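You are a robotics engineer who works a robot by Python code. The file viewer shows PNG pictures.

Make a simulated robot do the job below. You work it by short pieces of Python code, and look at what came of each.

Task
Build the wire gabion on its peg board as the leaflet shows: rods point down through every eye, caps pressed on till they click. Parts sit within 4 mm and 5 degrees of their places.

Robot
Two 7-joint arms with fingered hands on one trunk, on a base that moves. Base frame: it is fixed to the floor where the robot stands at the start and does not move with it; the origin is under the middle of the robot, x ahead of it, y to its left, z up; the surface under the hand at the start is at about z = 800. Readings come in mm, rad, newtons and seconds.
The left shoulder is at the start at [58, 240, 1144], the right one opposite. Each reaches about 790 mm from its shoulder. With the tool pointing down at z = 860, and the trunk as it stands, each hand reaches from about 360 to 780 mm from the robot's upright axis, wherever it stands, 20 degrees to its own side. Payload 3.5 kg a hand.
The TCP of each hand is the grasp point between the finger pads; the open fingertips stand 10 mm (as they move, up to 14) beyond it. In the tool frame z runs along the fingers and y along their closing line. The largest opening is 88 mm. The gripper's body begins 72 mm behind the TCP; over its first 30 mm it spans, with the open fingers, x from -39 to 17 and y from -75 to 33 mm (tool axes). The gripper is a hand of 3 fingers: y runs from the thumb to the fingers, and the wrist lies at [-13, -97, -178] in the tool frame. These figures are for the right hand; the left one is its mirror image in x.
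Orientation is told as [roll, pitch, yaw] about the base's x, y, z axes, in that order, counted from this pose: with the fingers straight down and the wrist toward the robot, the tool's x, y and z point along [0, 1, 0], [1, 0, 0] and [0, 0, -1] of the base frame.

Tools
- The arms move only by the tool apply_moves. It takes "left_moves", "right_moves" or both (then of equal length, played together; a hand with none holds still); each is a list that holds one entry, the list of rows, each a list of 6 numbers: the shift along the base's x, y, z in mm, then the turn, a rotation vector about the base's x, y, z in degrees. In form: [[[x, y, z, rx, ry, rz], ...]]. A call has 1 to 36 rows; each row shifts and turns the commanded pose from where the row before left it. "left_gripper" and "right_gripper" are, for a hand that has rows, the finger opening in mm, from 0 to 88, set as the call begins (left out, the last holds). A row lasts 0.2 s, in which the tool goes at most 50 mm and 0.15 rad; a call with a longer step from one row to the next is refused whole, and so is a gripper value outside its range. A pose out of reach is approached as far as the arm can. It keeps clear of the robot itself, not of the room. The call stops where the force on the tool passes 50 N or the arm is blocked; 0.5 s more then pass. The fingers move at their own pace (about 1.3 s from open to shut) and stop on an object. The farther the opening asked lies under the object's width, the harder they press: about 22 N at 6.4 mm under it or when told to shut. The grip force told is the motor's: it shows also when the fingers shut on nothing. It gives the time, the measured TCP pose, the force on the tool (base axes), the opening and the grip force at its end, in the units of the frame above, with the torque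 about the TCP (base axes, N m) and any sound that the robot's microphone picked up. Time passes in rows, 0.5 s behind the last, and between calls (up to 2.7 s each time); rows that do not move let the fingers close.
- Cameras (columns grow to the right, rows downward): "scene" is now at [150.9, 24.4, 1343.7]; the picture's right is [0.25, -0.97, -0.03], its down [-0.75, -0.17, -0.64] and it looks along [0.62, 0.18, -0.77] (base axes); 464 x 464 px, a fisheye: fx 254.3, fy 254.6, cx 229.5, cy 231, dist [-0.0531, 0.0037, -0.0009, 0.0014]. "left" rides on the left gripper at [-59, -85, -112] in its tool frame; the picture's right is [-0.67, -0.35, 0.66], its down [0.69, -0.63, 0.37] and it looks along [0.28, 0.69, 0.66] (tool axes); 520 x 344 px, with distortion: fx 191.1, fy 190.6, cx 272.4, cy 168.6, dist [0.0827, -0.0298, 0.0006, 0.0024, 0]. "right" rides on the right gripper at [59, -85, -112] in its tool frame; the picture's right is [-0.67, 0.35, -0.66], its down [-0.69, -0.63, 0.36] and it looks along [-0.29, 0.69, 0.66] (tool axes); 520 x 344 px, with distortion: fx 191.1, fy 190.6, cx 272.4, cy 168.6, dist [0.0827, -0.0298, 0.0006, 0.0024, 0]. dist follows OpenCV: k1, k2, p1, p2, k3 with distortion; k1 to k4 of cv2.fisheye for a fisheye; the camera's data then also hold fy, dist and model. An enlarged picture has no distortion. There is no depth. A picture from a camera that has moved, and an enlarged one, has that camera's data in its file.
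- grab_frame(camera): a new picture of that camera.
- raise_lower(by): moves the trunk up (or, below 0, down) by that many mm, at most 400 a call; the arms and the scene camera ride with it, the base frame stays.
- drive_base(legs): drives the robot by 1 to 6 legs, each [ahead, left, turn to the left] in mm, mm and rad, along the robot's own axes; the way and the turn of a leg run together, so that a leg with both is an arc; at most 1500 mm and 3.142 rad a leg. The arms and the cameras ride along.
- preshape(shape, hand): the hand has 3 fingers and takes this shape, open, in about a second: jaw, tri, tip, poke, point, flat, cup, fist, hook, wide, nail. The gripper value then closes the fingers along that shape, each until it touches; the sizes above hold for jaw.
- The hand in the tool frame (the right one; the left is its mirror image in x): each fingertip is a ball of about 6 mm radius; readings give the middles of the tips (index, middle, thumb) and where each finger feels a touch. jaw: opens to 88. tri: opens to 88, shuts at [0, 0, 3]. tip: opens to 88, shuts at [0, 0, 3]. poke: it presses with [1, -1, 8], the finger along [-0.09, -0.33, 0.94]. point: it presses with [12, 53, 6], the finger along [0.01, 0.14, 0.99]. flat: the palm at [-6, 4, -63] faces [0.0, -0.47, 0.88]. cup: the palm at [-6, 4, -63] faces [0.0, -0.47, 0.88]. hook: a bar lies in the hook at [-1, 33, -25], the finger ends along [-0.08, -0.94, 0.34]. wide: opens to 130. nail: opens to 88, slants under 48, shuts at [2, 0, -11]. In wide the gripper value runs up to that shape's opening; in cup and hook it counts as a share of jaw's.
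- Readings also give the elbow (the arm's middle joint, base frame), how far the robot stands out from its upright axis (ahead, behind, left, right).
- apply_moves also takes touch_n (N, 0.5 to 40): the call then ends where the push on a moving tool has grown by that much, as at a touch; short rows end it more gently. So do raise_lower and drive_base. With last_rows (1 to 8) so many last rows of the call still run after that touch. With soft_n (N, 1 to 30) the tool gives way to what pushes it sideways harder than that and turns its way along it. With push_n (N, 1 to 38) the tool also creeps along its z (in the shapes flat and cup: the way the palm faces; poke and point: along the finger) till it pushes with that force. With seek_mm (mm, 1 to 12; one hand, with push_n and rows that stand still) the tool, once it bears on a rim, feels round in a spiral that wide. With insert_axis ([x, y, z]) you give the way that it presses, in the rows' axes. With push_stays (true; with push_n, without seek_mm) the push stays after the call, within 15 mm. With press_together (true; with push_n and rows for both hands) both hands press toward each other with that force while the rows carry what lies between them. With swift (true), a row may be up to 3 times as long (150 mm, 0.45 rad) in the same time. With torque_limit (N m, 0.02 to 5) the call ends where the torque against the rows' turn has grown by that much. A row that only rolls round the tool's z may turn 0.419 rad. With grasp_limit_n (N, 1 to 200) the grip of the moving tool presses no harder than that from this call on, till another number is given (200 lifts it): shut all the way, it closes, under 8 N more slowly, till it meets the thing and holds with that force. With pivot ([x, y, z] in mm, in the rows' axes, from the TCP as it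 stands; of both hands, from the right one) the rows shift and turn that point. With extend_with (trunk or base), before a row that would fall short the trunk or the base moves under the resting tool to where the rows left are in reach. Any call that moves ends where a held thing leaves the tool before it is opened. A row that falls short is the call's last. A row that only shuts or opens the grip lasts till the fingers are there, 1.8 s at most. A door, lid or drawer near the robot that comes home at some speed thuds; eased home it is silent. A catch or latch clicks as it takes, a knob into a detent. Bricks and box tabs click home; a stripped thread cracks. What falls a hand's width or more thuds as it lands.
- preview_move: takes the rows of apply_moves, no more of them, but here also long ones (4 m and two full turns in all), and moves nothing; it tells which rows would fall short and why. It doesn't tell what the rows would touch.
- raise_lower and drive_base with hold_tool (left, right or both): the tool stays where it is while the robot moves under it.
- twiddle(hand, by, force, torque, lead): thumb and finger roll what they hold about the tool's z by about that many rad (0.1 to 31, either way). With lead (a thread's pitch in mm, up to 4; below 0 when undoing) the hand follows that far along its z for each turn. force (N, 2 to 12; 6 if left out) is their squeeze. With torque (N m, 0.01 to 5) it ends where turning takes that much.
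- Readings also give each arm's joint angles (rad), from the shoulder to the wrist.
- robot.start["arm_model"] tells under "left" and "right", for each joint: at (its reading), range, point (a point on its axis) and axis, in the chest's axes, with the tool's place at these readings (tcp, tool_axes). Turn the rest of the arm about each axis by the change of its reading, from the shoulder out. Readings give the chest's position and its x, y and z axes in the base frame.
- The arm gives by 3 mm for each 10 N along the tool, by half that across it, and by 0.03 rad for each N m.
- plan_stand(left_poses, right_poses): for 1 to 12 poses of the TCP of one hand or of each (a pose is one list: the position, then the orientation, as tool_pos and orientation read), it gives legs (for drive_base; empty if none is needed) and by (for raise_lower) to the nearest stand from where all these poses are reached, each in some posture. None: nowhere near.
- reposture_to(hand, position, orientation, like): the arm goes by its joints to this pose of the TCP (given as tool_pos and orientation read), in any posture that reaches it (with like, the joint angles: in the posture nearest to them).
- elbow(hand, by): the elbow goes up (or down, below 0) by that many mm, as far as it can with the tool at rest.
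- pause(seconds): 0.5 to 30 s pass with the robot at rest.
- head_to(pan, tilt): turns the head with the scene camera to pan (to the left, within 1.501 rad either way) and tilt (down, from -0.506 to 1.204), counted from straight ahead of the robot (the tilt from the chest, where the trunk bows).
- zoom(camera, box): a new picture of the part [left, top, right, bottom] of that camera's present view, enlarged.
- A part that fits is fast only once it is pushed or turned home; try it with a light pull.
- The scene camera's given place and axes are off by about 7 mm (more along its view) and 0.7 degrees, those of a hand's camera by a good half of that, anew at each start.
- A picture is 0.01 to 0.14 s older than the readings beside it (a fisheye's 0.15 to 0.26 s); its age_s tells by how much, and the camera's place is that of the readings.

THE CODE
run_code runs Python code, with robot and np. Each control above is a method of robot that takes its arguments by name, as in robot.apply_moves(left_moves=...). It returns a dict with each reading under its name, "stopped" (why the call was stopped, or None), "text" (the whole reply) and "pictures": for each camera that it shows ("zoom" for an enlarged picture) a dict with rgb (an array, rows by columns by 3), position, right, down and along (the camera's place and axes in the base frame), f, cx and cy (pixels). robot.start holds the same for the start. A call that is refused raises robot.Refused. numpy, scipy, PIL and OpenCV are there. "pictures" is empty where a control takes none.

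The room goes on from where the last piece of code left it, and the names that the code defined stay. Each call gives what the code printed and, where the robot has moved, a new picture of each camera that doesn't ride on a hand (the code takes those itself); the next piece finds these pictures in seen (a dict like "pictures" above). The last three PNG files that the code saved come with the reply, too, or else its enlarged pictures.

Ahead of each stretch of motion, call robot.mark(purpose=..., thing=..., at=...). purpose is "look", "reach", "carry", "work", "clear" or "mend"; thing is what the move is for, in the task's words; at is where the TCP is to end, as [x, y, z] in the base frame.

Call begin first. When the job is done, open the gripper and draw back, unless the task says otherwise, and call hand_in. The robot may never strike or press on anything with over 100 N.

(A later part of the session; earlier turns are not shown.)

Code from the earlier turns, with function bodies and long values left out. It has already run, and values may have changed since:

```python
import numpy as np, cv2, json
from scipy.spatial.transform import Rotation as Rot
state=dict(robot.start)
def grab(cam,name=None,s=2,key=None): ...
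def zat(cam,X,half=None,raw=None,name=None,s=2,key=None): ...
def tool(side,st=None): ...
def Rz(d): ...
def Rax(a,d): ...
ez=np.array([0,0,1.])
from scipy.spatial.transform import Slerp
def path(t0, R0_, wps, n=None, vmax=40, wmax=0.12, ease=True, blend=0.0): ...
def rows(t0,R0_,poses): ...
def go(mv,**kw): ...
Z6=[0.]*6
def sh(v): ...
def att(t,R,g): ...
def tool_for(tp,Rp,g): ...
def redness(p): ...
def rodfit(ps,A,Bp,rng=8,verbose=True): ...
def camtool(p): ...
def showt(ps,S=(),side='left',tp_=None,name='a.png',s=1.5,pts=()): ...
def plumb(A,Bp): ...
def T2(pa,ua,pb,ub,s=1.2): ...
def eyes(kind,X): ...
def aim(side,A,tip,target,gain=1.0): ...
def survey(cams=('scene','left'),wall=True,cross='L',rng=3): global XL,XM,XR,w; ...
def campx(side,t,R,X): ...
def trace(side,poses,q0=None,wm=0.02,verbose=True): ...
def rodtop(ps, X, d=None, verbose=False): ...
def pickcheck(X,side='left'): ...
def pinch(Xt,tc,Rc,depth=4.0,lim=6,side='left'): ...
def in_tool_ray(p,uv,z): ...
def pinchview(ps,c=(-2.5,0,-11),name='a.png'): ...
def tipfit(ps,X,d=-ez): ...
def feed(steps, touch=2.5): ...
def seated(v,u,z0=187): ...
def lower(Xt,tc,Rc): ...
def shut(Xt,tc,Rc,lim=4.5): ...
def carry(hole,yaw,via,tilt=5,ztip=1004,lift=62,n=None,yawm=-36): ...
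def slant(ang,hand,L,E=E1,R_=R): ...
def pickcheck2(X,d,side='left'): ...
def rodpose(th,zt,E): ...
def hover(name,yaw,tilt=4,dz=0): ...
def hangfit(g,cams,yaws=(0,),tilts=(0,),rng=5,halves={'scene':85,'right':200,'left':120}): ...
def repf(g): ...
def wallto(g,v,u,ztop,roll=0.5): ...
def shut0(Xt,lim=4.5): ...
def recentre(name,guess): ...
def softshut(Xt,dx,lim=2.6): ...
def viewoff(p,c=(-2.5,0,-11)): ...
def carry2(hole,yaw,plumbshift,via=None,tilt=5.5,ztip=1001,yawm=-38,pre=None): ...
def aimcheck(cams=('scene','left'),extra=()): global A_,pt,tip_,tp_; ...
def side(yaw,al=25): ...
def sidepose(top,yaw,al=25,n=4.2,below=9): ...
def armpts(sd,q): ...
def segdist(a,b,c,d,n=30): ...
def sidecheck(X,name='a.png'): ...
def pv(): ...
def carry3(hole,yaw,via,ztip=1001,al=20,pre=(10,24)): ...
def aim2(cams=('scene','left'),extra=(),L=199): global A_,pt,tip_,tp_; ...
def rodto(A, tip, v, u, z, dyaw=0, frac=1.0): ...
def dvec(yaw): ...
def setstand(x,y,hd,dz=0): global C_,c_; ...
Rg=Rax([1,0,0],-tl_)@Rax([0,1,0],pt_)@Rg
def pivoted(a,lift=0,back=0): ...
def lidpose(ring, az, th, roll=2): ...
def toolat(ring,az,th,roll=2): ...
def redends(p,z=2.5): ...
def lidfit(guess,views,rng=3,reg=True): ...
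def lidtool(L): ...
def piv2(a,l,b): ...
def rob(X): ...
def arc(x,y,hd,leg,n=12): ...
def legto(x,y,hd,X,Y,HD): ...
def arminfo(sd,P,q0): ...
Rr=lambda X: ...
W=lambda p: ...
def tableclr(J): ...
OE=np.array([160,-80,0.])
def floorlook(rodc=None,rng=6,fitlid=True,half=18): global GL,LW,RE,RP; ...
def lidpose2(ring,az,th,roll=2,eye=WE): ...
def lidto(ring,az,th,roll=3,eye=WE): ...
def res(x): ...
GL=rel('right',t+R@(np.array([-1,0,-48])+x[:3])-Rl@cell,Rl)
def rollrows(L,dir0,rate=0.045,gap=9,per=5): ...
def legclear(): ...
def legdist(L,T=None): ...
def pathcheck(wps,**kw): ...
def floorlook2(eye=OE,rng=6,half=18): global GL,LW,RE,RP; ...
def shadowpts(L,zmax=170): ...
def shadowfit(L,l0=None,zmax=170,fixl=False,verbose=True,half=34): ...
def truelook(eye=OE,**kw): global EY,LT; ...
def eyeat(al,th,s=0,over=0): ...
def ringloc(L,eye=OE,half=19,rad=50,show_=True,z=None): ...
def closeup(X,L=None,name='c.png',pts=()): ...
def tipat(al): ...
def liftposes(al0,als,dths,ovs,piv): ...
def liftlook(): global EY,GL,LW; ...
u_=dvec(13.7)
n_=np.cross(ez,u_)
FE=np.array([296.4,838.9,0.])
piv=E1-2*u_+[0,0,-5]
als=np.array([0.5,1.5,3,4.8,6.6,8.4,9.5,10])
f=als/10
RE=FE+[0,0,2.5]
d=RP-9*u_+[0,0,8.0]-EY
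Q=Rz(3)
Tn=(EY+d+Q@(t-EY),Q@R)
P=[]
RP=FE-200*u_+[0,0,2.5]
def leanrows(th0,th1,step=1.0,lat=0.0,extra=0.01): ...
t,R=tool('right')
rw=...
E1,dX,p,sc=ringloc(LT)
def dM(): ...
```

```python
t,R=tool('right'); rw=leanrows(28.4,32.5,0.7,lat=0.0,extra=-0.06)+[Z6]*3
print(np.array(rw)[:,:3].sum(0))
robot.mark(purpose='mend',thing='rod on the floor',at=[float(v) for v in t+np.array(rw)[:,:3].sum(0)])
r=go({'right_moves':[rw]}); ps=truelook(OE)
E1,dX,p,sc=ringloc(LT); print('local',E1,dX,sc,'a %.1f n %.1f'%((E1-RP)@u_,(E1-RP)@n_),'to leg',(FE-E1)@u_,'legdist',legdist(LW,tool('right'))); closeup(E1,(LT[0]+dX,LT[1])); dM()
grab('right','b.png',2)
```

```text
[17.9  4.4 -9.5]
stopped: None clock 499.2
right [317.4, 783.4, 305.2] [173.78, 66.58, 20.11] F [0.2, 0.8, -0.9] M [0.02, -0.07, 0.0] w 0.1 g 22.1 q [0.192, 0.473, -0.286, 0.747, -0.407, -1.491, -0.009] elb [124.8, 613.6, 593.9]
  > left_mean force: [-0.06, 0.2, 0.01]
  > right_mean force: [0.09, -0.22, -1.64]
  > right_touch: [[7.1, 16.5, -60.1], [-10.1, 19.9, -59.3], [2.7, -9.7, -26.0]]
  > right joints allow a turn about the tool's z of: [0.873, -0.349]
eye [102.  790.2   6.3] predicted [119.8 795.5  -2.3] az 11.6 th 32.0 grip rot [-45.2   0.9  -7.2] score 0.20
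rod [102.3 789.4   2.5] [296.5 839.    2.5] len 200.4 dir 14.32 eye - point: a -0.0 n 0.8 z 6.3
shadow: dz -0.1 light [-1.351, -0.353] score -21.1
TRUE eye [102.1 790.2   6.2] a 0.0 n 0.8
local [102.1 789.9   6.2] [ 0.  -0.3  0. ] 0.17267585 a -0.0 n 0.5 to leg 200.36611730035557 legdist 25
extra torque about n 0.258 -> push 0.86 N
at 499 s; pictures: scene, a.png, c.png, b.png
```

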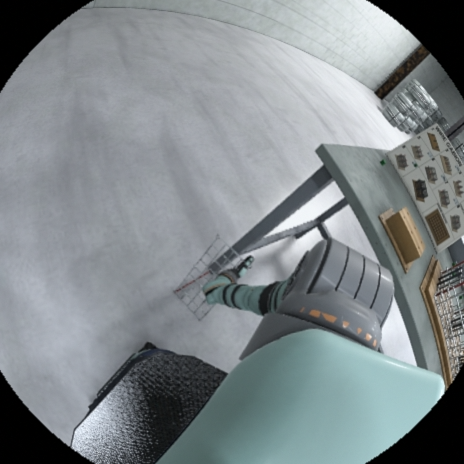

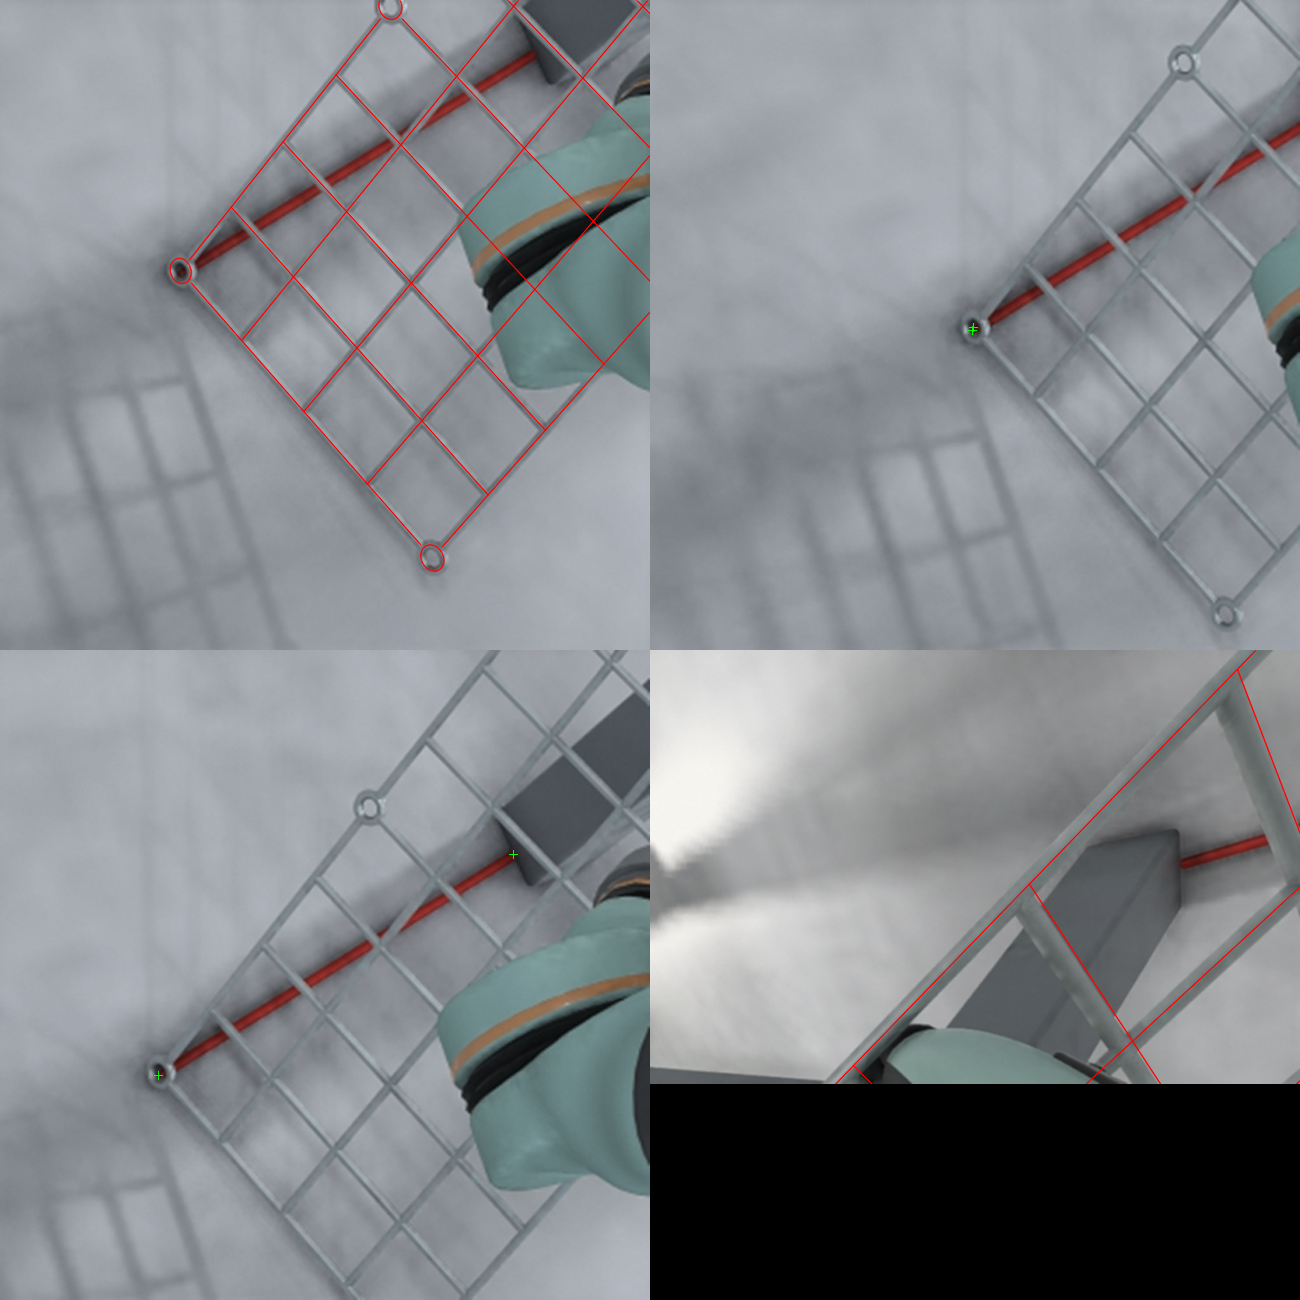

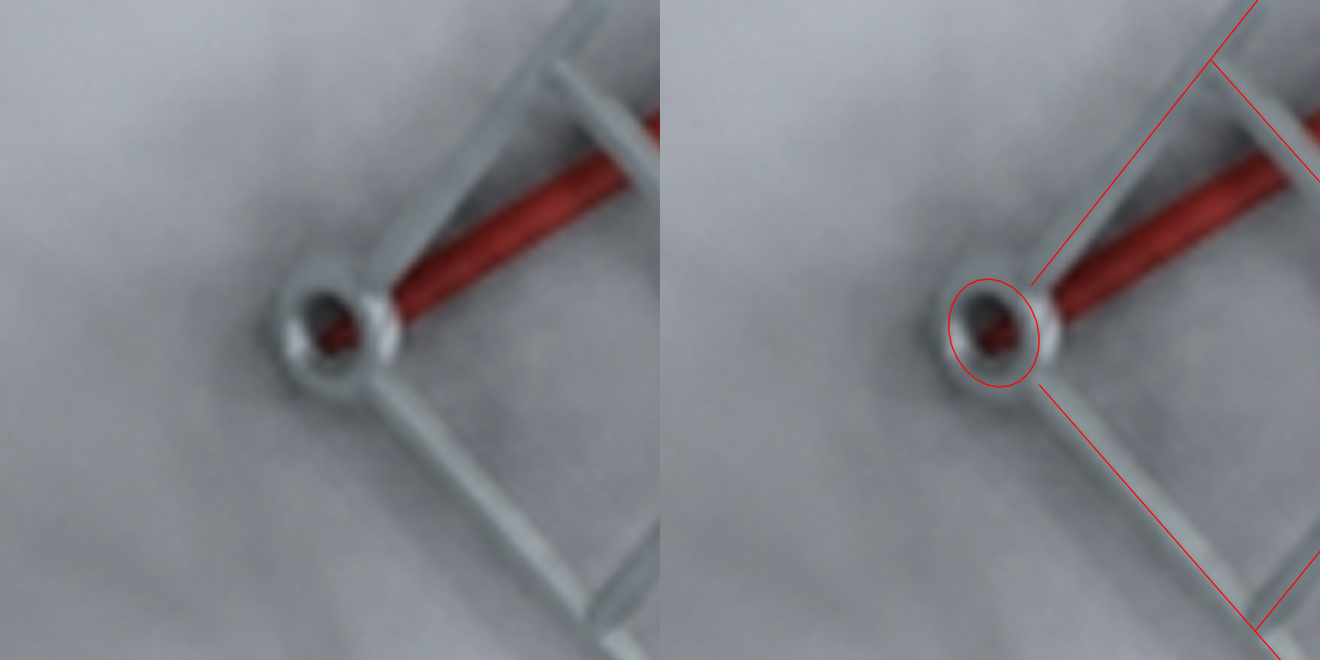

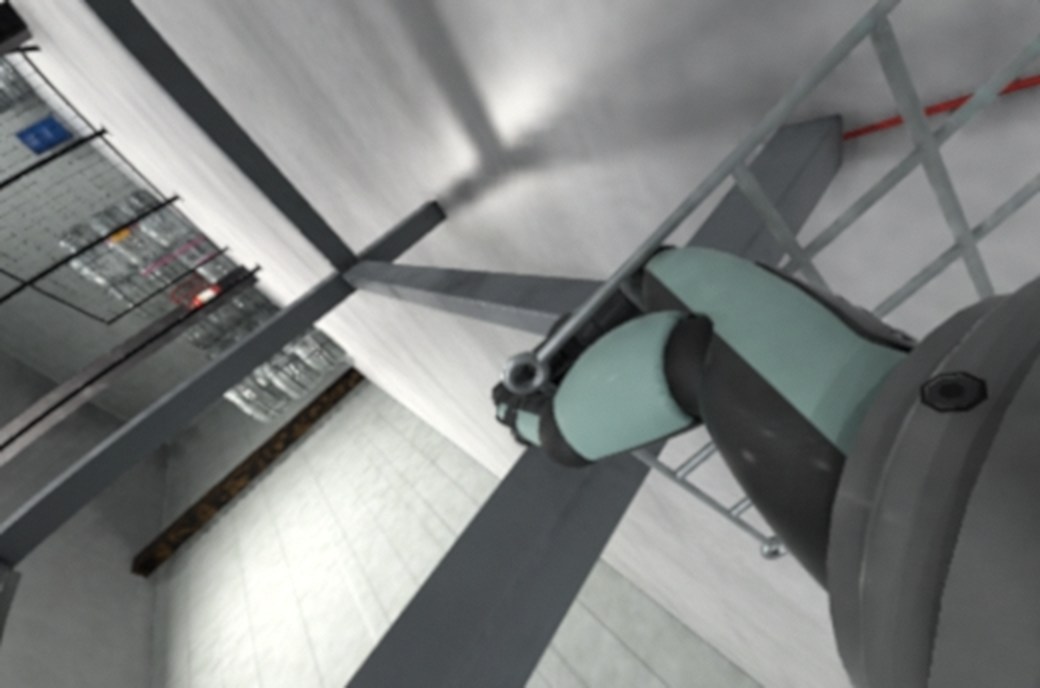

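```python
u_=dvec(14.3); n_=np.cross(ez,u_)
piv=E1-2.8*u_+[0,0,-4.5]
als=np.array([0.4,1.2,2.8,4.8,6.8,8.6,9.6,10]); f=als/10
P=liftposes(0,als,0*f,6*f**0.45,piv); t,R=tool('right')
print(np.round(rows(t,R,P),1)[:,:3].tolist(),legdist(att(*P[-1],GL),P[-1]))
robot.mark(purpose='mend',thing='rod on the floor',at=[float(v) for v in P[-1][0]])
r=go({'right_moves':[rows(t,R,P)]}); liftlook(); dM()
```

```text
[[1.4, 0.3, 1.4], [0.9, 0.2, 2.8], [1.2, 0.3, 5.6], [1.3, 0.3, 7.0], [1.3, 0.3, 6.9], [1.3, 0.3, 6.2], [0.8, 0.2, 3.4], [0.3, 0.1, 1.4]] 17
stopped: None clock 501.1
right [325.8, 786.2, 339.7] [173.55, 66.41, 19.71] F [0.6, -0.3, -2.9] M [0.03, -0.33, 0.01] w 0.1 g 22.3 q [0.051, 0.546, -0.253, 1.035, -0.311, -1.595, -0.087] elb [164.4, 592.5, 623.0]
  > right_touch: [[6.7, 17.0, -60.6], [-10.3, 20.9, -60.9], [3.7, -11.9, -26.0]]
  > right joints allow a turn about the tool's z of: [1.222, -0.698]
eye [128.  792.6  28.7] pred [111.5 793.6  40.1] az 10.0 th 28.5 grip rot [-42.3   1.9  -9.1] dist 177.0 al 9.3 n -3.3
extra torque about n -0.017 -> push -0.06 N
at 501 s; pictures: scene, a.png
```

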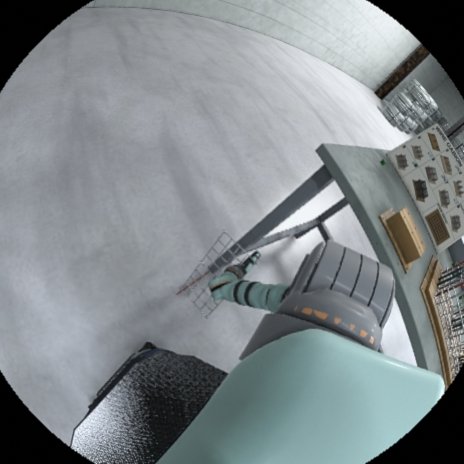

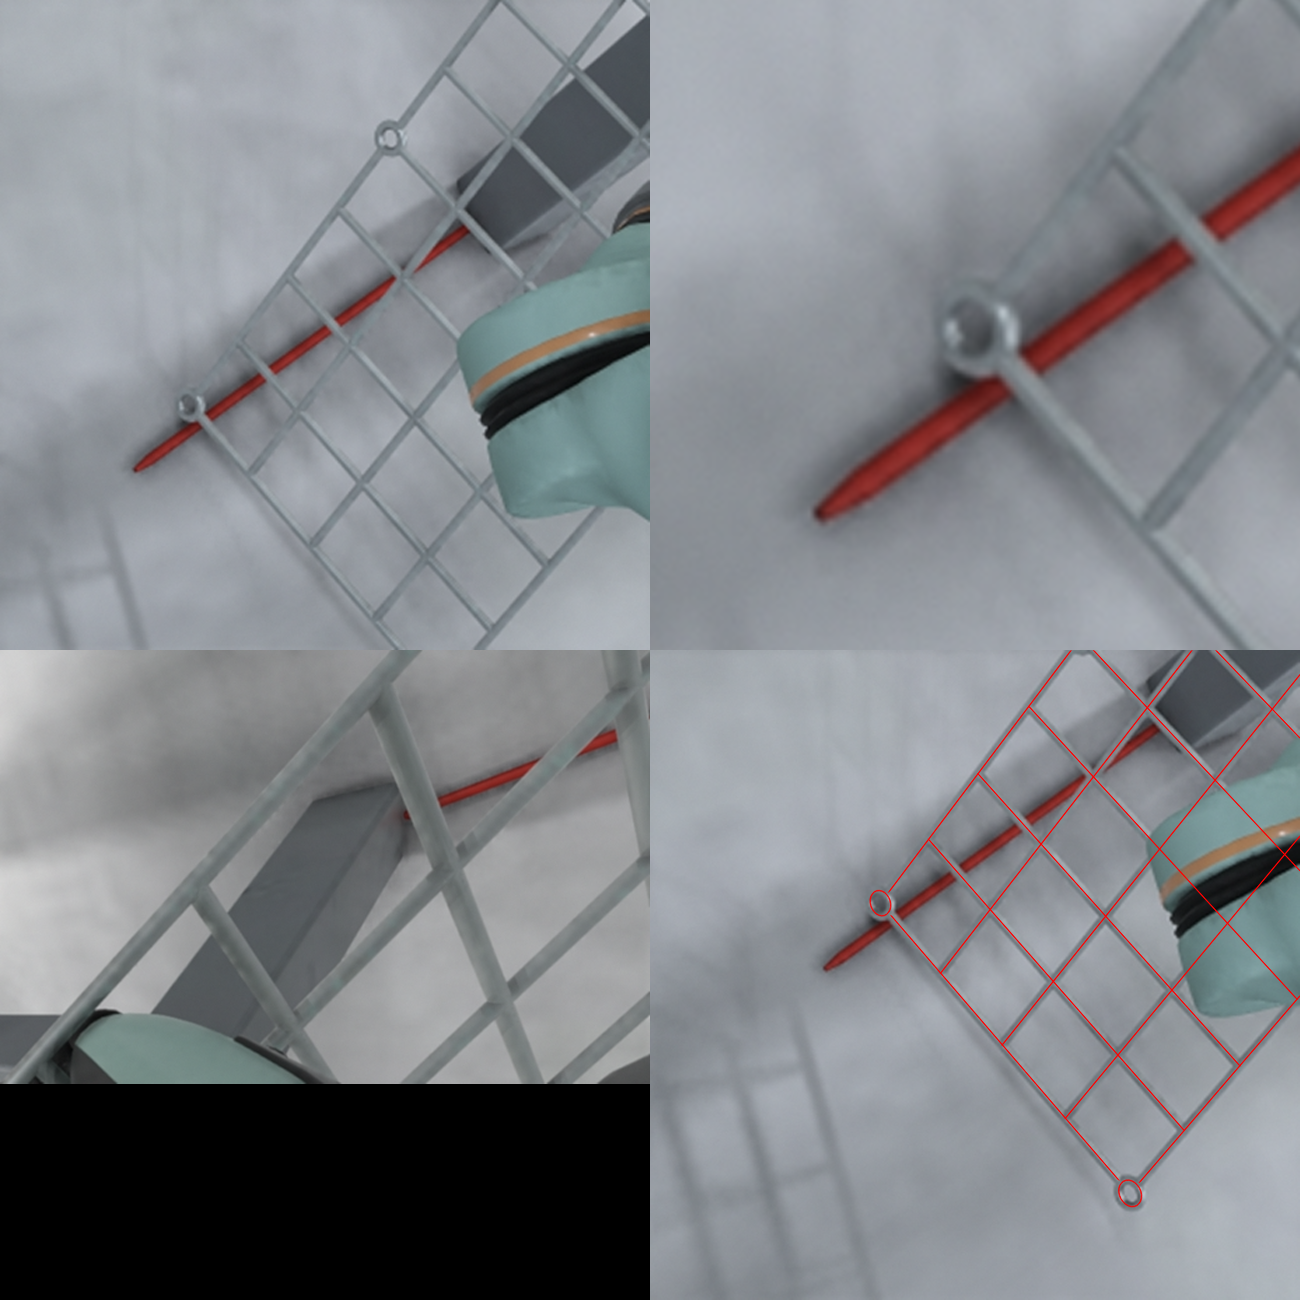

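```python
ps=truelook(OE)
u_=(RE-RP)/np.linalg.norm(RE-RP); n_=np.cross(ez,u_); AZ=np.degrees(np.arctan2(u_[1],u_[0])); legclear()
for x in(-160,-120,-80,-40): print(x,[ (GL[0]+GL[1]@[x,y,0]).round(1).tolist() for y in(40,80)])
def tilted(G,deg):
    p=G[0]+G[1]@[-120,60,0]; Q=Rax(G[1][:,1]*np.sign(G[1][0,1]),deg); return p+Q@(G[0]-p),Q@G[1]
for dg in(-8,-14,-20):
    G=tilted(GL,dg); print('tilt',dg,np.degrees(Rot.from_matrix(G[1]@Rg.T).as_rotvec()).round(0),'third wire',(G[0]+G[1]@[-80,60,0]).round(0))
    for th,roll in[(5,-22),(10,-14),(10,-22),(16,-14),(16,-22),(24,-14)]:
        T=tool_for(*lidpose2(RP*[1,1,0]+[0,0,6.8],AZ,th,roll,OE),G); P=path(*tool('right'),[T],n=4); Q=trace('right',P,verbose=False)
        print(th,roll,end=' '); arminfo('right',[T],Q[-1])
```

```text
eye [128.  792.6  28.7] predicted [128.  792.6  28.7] az 10.0 th 28.5 grip rot [-42.3   1.9  -9.1] score 0.21
rod [105.7 776.8   2.5] [291.5 837.6   2.5] len 195.5 dir 18.12 eye - point: a 26.0 n 8.0 z 28.7
shadow: dz -0.0 light [-1.345, -0.381] score -20.6
TRUE eye [128.  792.6  28.7] a 26.0 n 8.0
clearance at corner 0.5, roll to corner -16.8, to middle of face 1.7, oblique 13.0
-160 [[-24.3, -0.8, -27.7], [14.5, -10.4, -29.1]]
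-120 [[-19.9, 22.1, -60.2], [18.9, 12.5, -61.6]]
-80 [[-15.4, 45.0, -92.6], [23.4, 35.5, -94.1]]
-40 [[-11.0, 68.0, -125.1], [27.8, 58.4, -126.5]]
tilt -8 [-50.   3.  -8.] third wire [  3.  36. -96.]
5 -22     [150. 787. 374.] [0.33, 0.2, -0.2, 0.65, -0.65, -2.23, 0.1] m 0.60 el [ 43. 601. 566.] wr [  1. 677. 292.] err 0.1 table 274
10 -14     [196. 748. 365.] [0.25, 0.21, -0.18, 0.64, -0.64, -2.17, 0.3] m 0.60 el [ 58. 584. 570.] wr [ 35. 649. 291.] err 0.1 table 266
10 -22     [181. 797. 369.] [0.27, 0.28, -0.26, 0.75, -0.61, -2.11, 0.03] m 0.68 el [ 70. 599. 573.] wr [ 25. 685. 302.] err 0.1 table 258
16 -14     [231. 760. 355.] [0.21, 0.29, -0.25, 0.71, -0.59, -2.01, 0.23] m 0.68 el [ 85. 587. 578.] wr [ 64. 659. 301.] err 0.1 table 249
16 -22     [216. 809. 359.] [0.23, 0.36, -0.32, 0.8, -0.56, -1.96, -0.02] m 0.77 el [ 96. 604. 581.] wr [ 55. 695. 312.] err 0.1 table 242
24 -14     [276. 774. 336.] [0.2, 0.39, -0.33, 0.71, -0.54, -1.78, 0.19] m 0.67 el [108. 600. 587.] wr [103. 672. 309.] err 0.1 table 233
tilt -14 [-56.   4.  -8.] third wire [  2.  32. -98.]
5 -22     [144. 786. 376.] [0.46, 0.17, -0.16, 0.32, -0.65, -2.32, 0.32] m 0.28 el [  8. 631. 562.] wr [  7. 673. 277.] err 0.1 table 289
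10 -14     [190. 746. 367.] [0.43, 0.17, -0.15, 0.25, -0.62, -2.24, 0.53] m 0.22 el [ 18. 622. 562.] wr [ 39. 646. 277.] err 0.4 table 285
10 -22     [175. 796. 371.] [0.36, 0.24, -0.24, 0.52, -0.64, -2.18, 0.17] m 0.49 el [ 46. 616. 566.] wr [ 30. 681. 287.] err 0.1 table 272
16 -14     [225. 758. 358.] [0.33, 0.25, -0.24, 0.43, -0.61, -2.08, 0.39] m 0.39 el [ 53. 611. 568.] wr [ 66. 656. 285.] err 0.1 table 268
16 -22     [211. 807. 362.] [0.31, 0.33, -0.31, 0.61, -0.6, -2.02, 0.1] m 0.57 el [ 73. 617. 573.] wr [ 59. 690. 296.] err 0.1 table 256
24 -14     [271. 773. 339.] [0.31, 0.34, -0.34, 0.43, -0.58, -1.83, 0.34] m 0.39 el [ 74. 620. 574.] wr [104. 668. 292.] err 0.1 table 255
tilt -20 [-62.   5.  -7.] third wire [  1.  28. -99.]
5 -22     [138. 784. 377.] [0.51, 0.16, -0.2, 0.2, -0.61, -2.37, 0.39] m 0.17 el [ -3. 638. 561.] wr [ 11. 665. 276.] err 3.3 table 293
10 -14     [184. 744. 369.] [0.45, 0.17, -0.18, 0.2, -0.57, -2.3, 0.58] m 0.16 el [ 12. 625. 562.] wr [ 39. 640. 276.] err 3.9 table 287
10 -22     [169. 794. 373.] [0.49, 0.21, -0.25, 0.21, -0.62, -2.23, 0.35] m 0.17 el [ 11. 642. 563.] wr [ 35. 675. 278.] err 1.6 table 287
16 -14     [220. 756. 360.] [0.43, 0.22, -0.26, 0.2, -0.58, -2.11, 0.52] m 0.17 el [ 27. 630. 564.] wr [ 67. 651. 280.] err 2.6 table 281
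16 -22     [205. 806. 364.] [0.47, 0.27, -0.33, 0.23, -0.62, -2.06, 0.3] m 0.20 el [ 29. 645. 565.] wr [ 63. 685. 283.] err 0.6 table 279
24 -14     [265. 771. 342.] [0.41, 0.3, -0.37, 0.2, -0.58, -1.85, 0.45] m 0.17 el [ 46. 636. 568.] wr [103. 663. 287.] err 2.4 table 271
at 501 s; pictures: a.png, b.png
```

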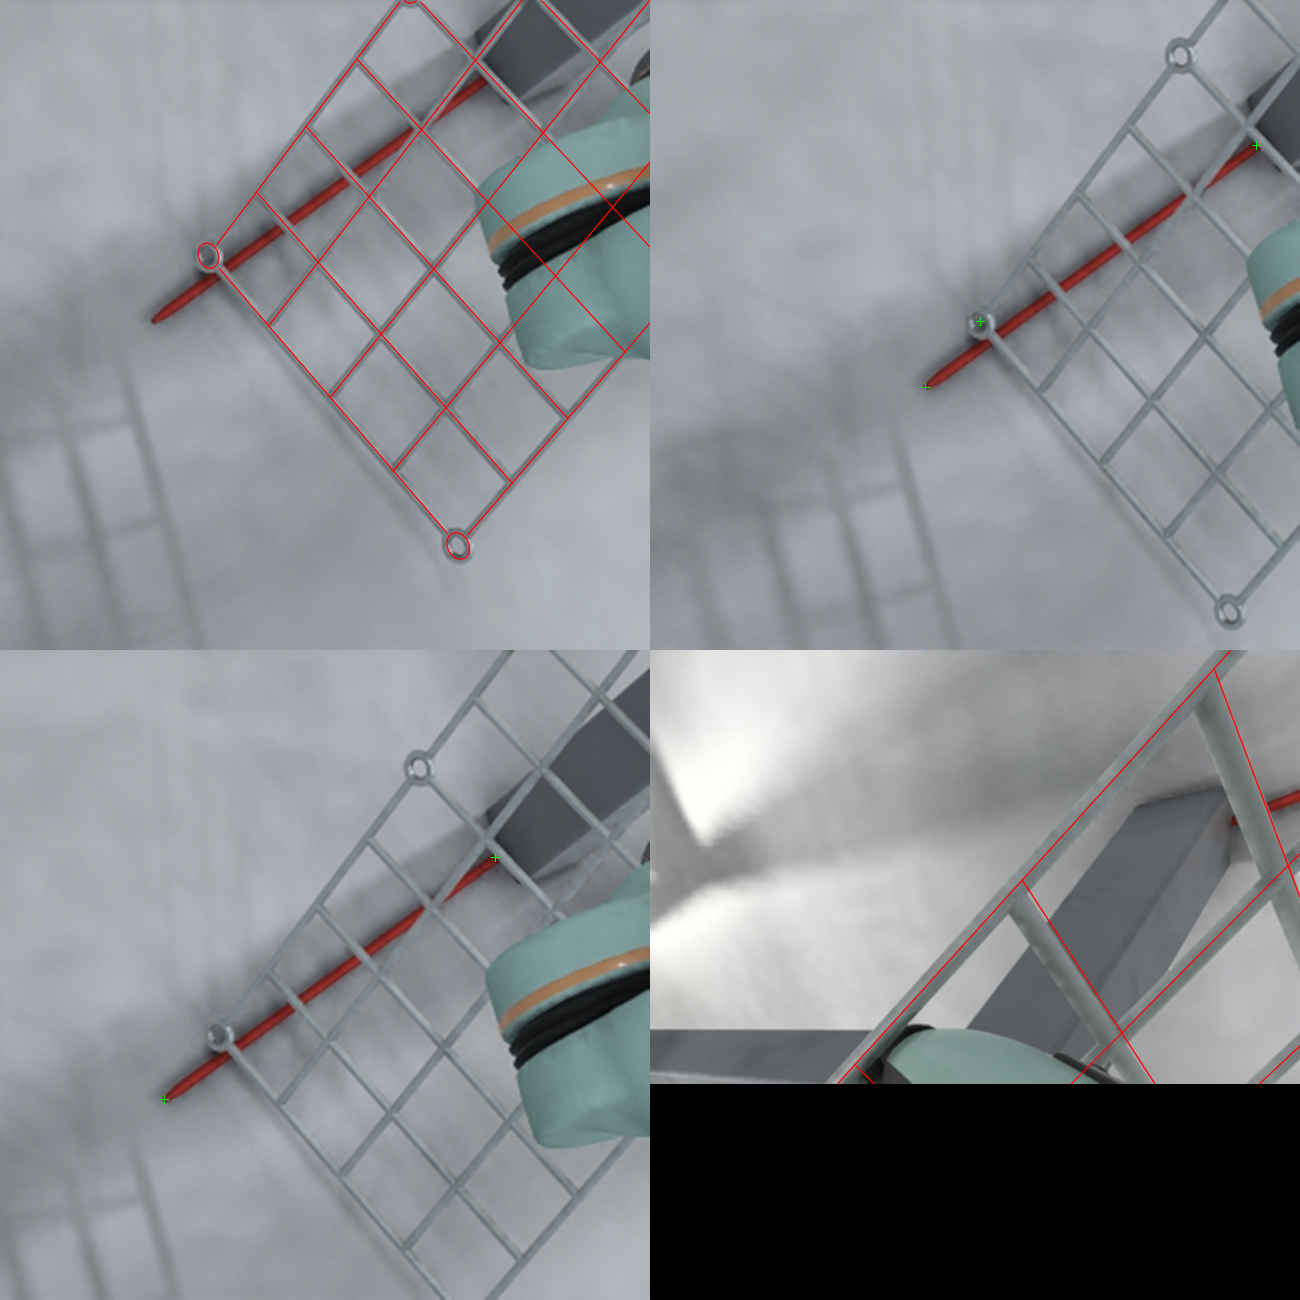

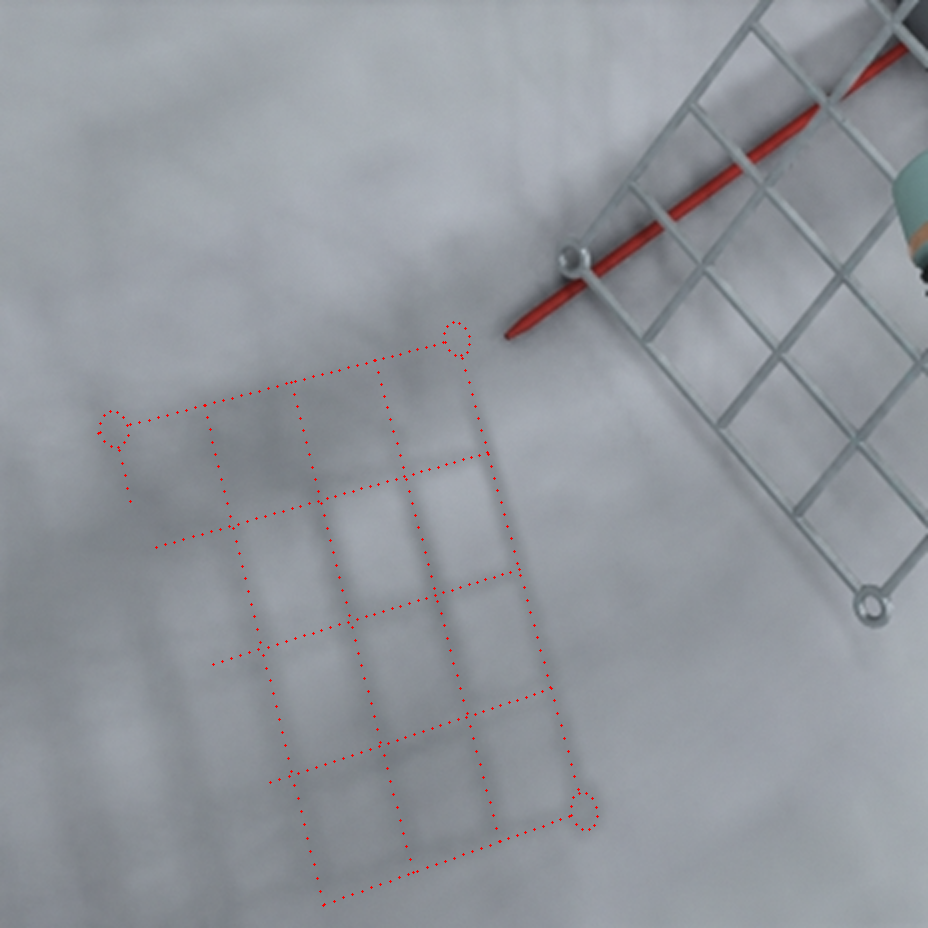

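```python
RP=np.array([105.7,776.8,2.5]); FE=RP*[1,1,0]+200.4*u_
t,R=tool('right'); L0=att(t,R,GL); L1=lidpose2(RP-11*u_+[0,0,10.5],AZ-2,11,-18,OE); e0=L0[0]+L0[1]@OE; e1=L1[0]+L1[1]@OE
sl=Slerp([0,1],Rot.from_matrix([L0[1],L1[1]])); P=[]
for f,fz in[(0.06,0),(0.2,0),(0.4,0.05),(0.6,0.15),(0.8,0.35),(0.94,0.65),(1,0.9),(1,1)]:
    Rl=sl(f).as_matrix(); e=e0+(e1-e0)*[f,f,fz]; P.append(tool_for(e-Rl@OE,Rl,GL))
print([legdist(att(*T,GL),T) for T in P]); rw=rows(t,R,P); print(np.round(rw,1).tolist()); print(robot.preview_move(right_moves=[rw])['text'])
robot.mark(purpose='mend',thing='rod on the floor',at=[float(v) for v in P[-1][0]])
r=go({'right_moves':[rw+[Z6]]}); ps=truelook(OE)
E1,dX,p,sc=ringloc(LT); print('local',E1,dX,sc,'a %.1f n %.1f'%((E1-RP)@u_,(E1-RP)@n_),'to leg',(FE-E1)@u_); closeup(E1,(LT[0]+dX,LT[1])); dM()
```

```text
[24, 34, 40, 59, 84, 103, 112, 112]
[[-7.6, -0.6, 3.5, 0.1, -1.0, 0.4], [-18.0, -1.6, 7.8, 0.3, -2.4, 0.9], [-26.3, -2.8, 9.4, 0.5, -3.5, 1.3], [-26.9, -3.4, 7.4, 0.5, -3.5, 1.3], [-27.4, -3.9, 4.6, 0.5, -3.5, 1.3], [-19.4, -3.1, -0.1, 0.3, -2.4, 0.9], [-8.4, -1.4, -2.1, 0.1, -1.0, 0.4], [0.0, 0.0, -1.6, 0.0, 0.0, 0.0]]
every row is in reach
right fingertips at the last pose, as now bent (base frame): [[195.0, 766.0, 370.0], [184.0, 775.0, 373.0], [189.0, 768.0, 371.0]]
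stopped: None clock 503.2
right [190.5, 769.2, 368.7] [166.67, 49.5, 20.74] F [0.0, 1.0, -2.5] M [0.03, -0.19, 0.03] w 0.1 g 21.9 q [0.129, 0.284, -0.241, 1.035, -0.531, -2.073, -0.024] elb [96.9, 562.6, 583.6]
  > right_touch: [[6.5, 17.7, -59.7], [-9.6, 21.6, -60.1], [3.5, -11.8, -26.2]]
  > right joints allow a turn about the tool's z of: [1.396, -0.698]
eye [ 85.8 768.9  11.3] predicted [ 92.5 771.8  13.4] az 17.2 th 13.3 grip rot [-44.1   0.9  -8.2] score 0.13
rod [105.8 776.8   2.5] [296.  839.2   2.5] len 200.2 dir 18.17 eye - point: a -21.5 n -1.2 z 11.3
shadow: dz 5.8 light [-1.374, -0.391] score -20.2
TRUE eye [ 84.  768.2  17. ] a -23.4 n -1.4
local [ 83.9 767.9  17. ] [-0.1 -0.3  0. ] 0.16883565 a -23.6 n -1.6 to leg 223.85853788946332
extra torque about n -0.021 -> push -0.06 N
at 503 s; pictures: scene, a.png, b.png, c.png
```

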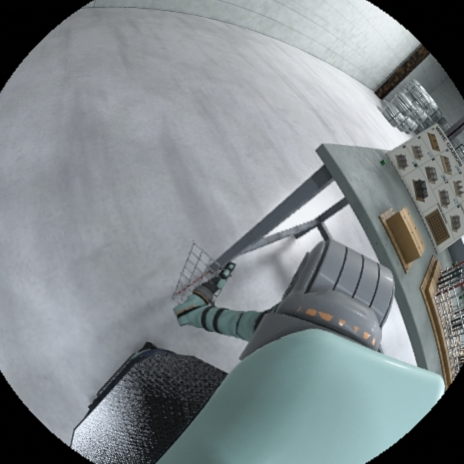

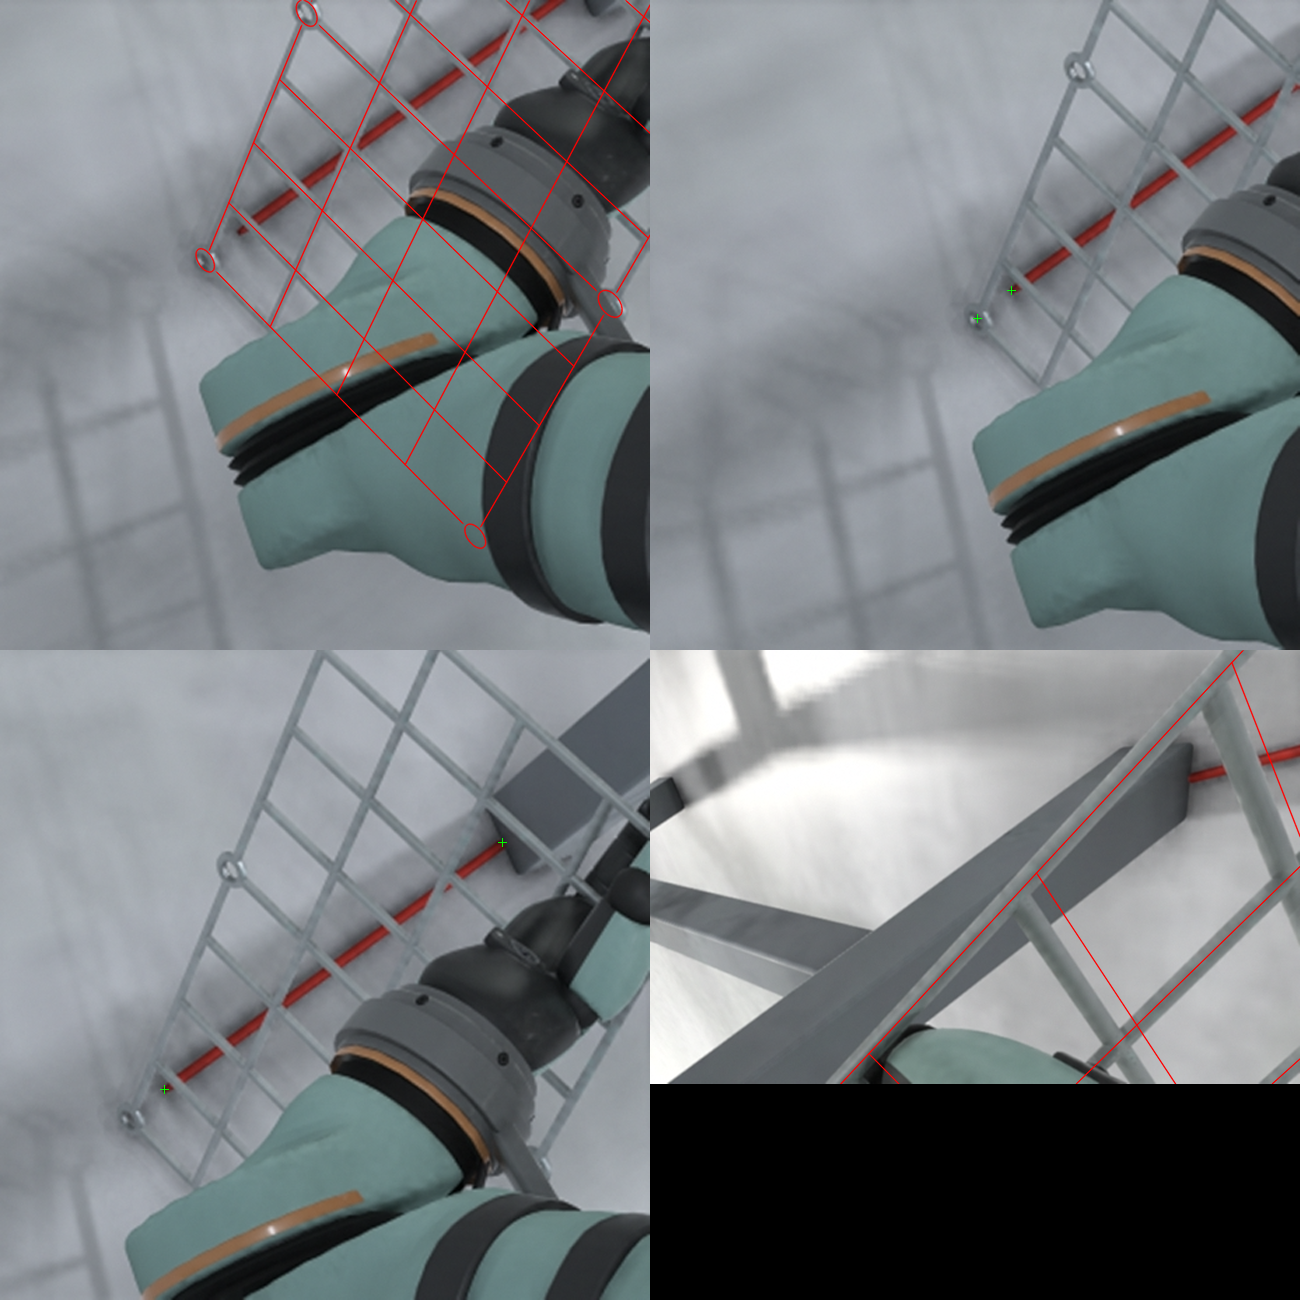

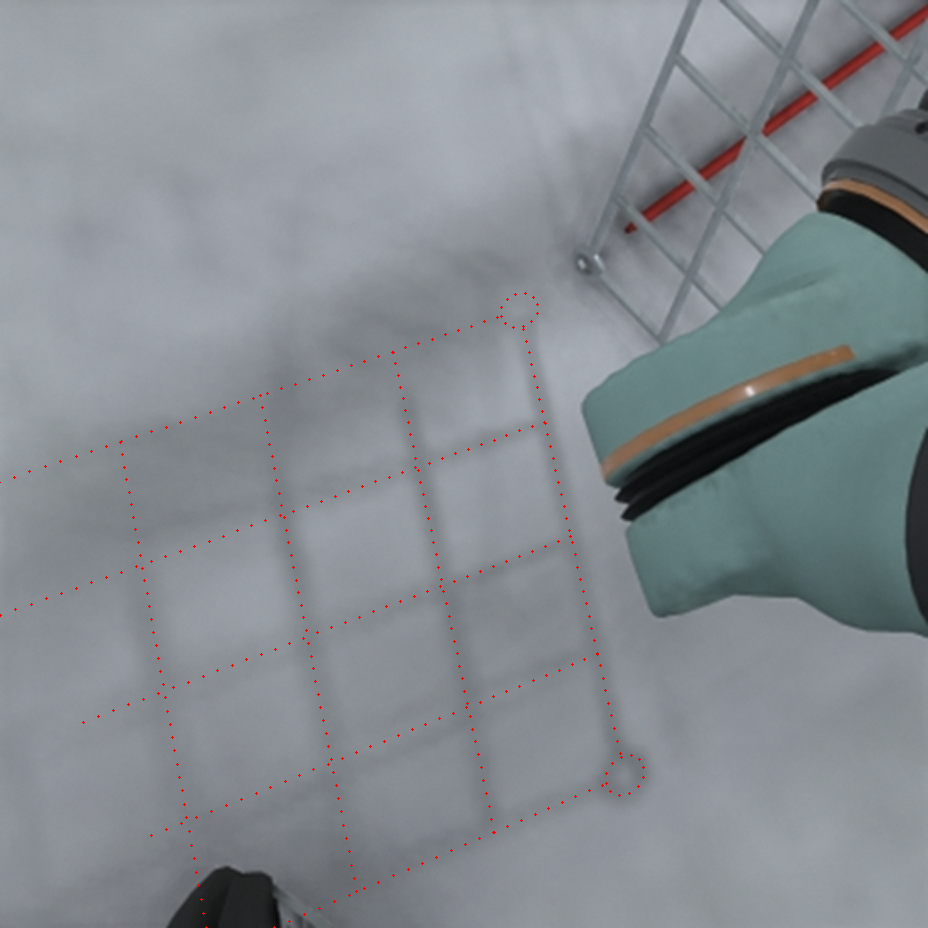

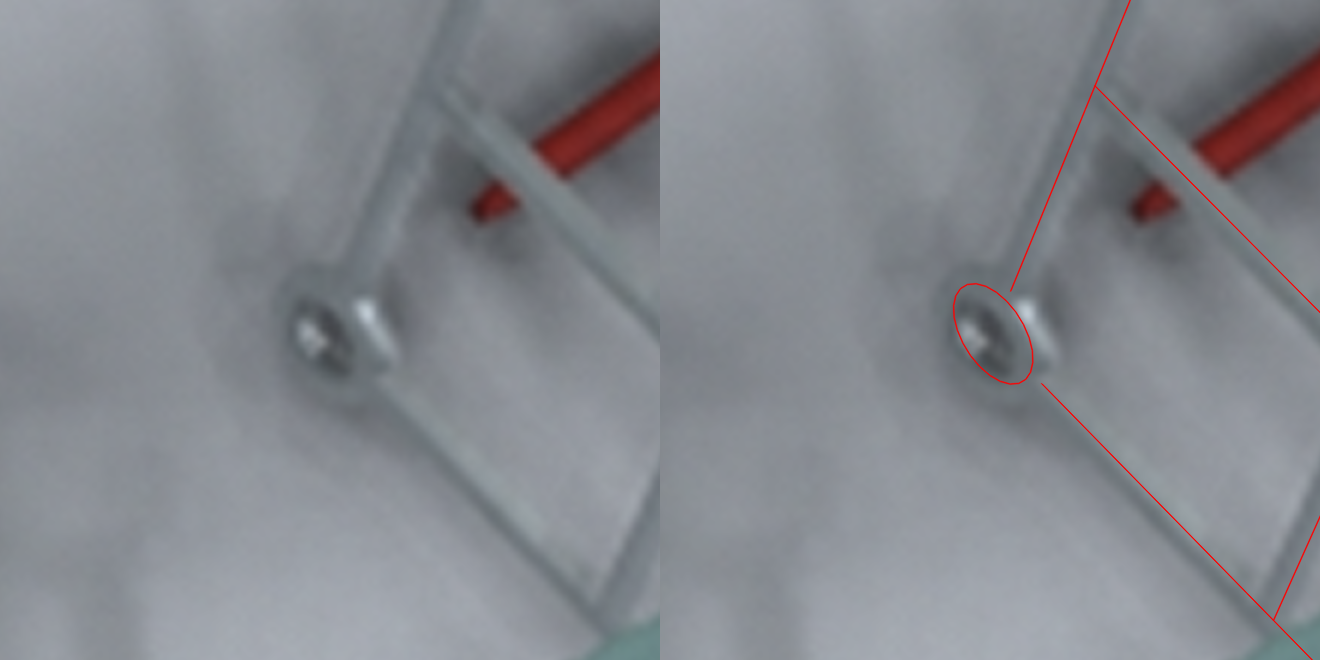

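```python
t,R=tool('right'); d=19*u_+1.5*n_+[0,0,-10.0]
rw=[sh(d*[0.25,0.25,0.3]),sh(d*[0.35,0.35,0.4]),sh(d*[0.28,0.28,0.22]),sh(d*[0.12,0.12,0.08]),Z6,Z6,Z6]
robot.mark(purpose='mend',thing='rod on the floor',at=[float(v) for v in t+d])
r=go({'right_moves':[rw]}); ps=truelook(OE)
E1,dX,p,sc=ringloc(LT); print('local',E1,dX,sc,'a %.1f n %.1f'%((E1-RP)@u_,(E1-RP)@n_),'to leg',(FE-E1)@u_); closeup(E1,(LT[0]+dX,LT[1])); dM()
```

```text
stopped: None clock 504.6
right [209.8, 776.8, 358.1] [166.62, 49.62, 20.57] F [-0.1, -0.3, -2.0] M [0.04, -0.13, -0.01] w 0.1 g 21.9 q [0.168, 0.309, -0.243, 0.932, -0.529, -2.011, 0.003] elb [95.6, 576.3, 581.4]
  > left_mean force: [-0.15, -0.31, -0.07]
  > right_mean force: [0.24, 0.07, -1.1]
  > right_touch: [[6.9, 16.9, -59.7], [-10.4, 20.0, -60.0], [2.9, -10.7, -26.2]]
  > right joints allow a turn about the tool's z of: [1.222, -0.524]
eye [102.9 776.4   5.4] predicted [104.5 776.3   0.8] az 16.4 th 13.0 grip rot [-43.8   1.6  -8.7] score 0.14
rod [109.3 777.9   2.5] [296.3 839.2   2.5] len 196.8 dir 18.15 eye - point: a -6.6 n 0.5 z 5.4
shadow: dz 2.2 light [-1.344, -0.381] score -18.2
TRUE eye [102.2 776.1   7.6] a -7.3 n 0.5
local [102.3 775.8   7.6] [ 0.1 -0.3  0. ] 0.1463869 a -7.3 n 0.2 to leg 203.89066304826645
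extra torque about n 0.043 -> push 0.12 N
at 505 s; pictures: scene, a.png, b.png, c.png
```

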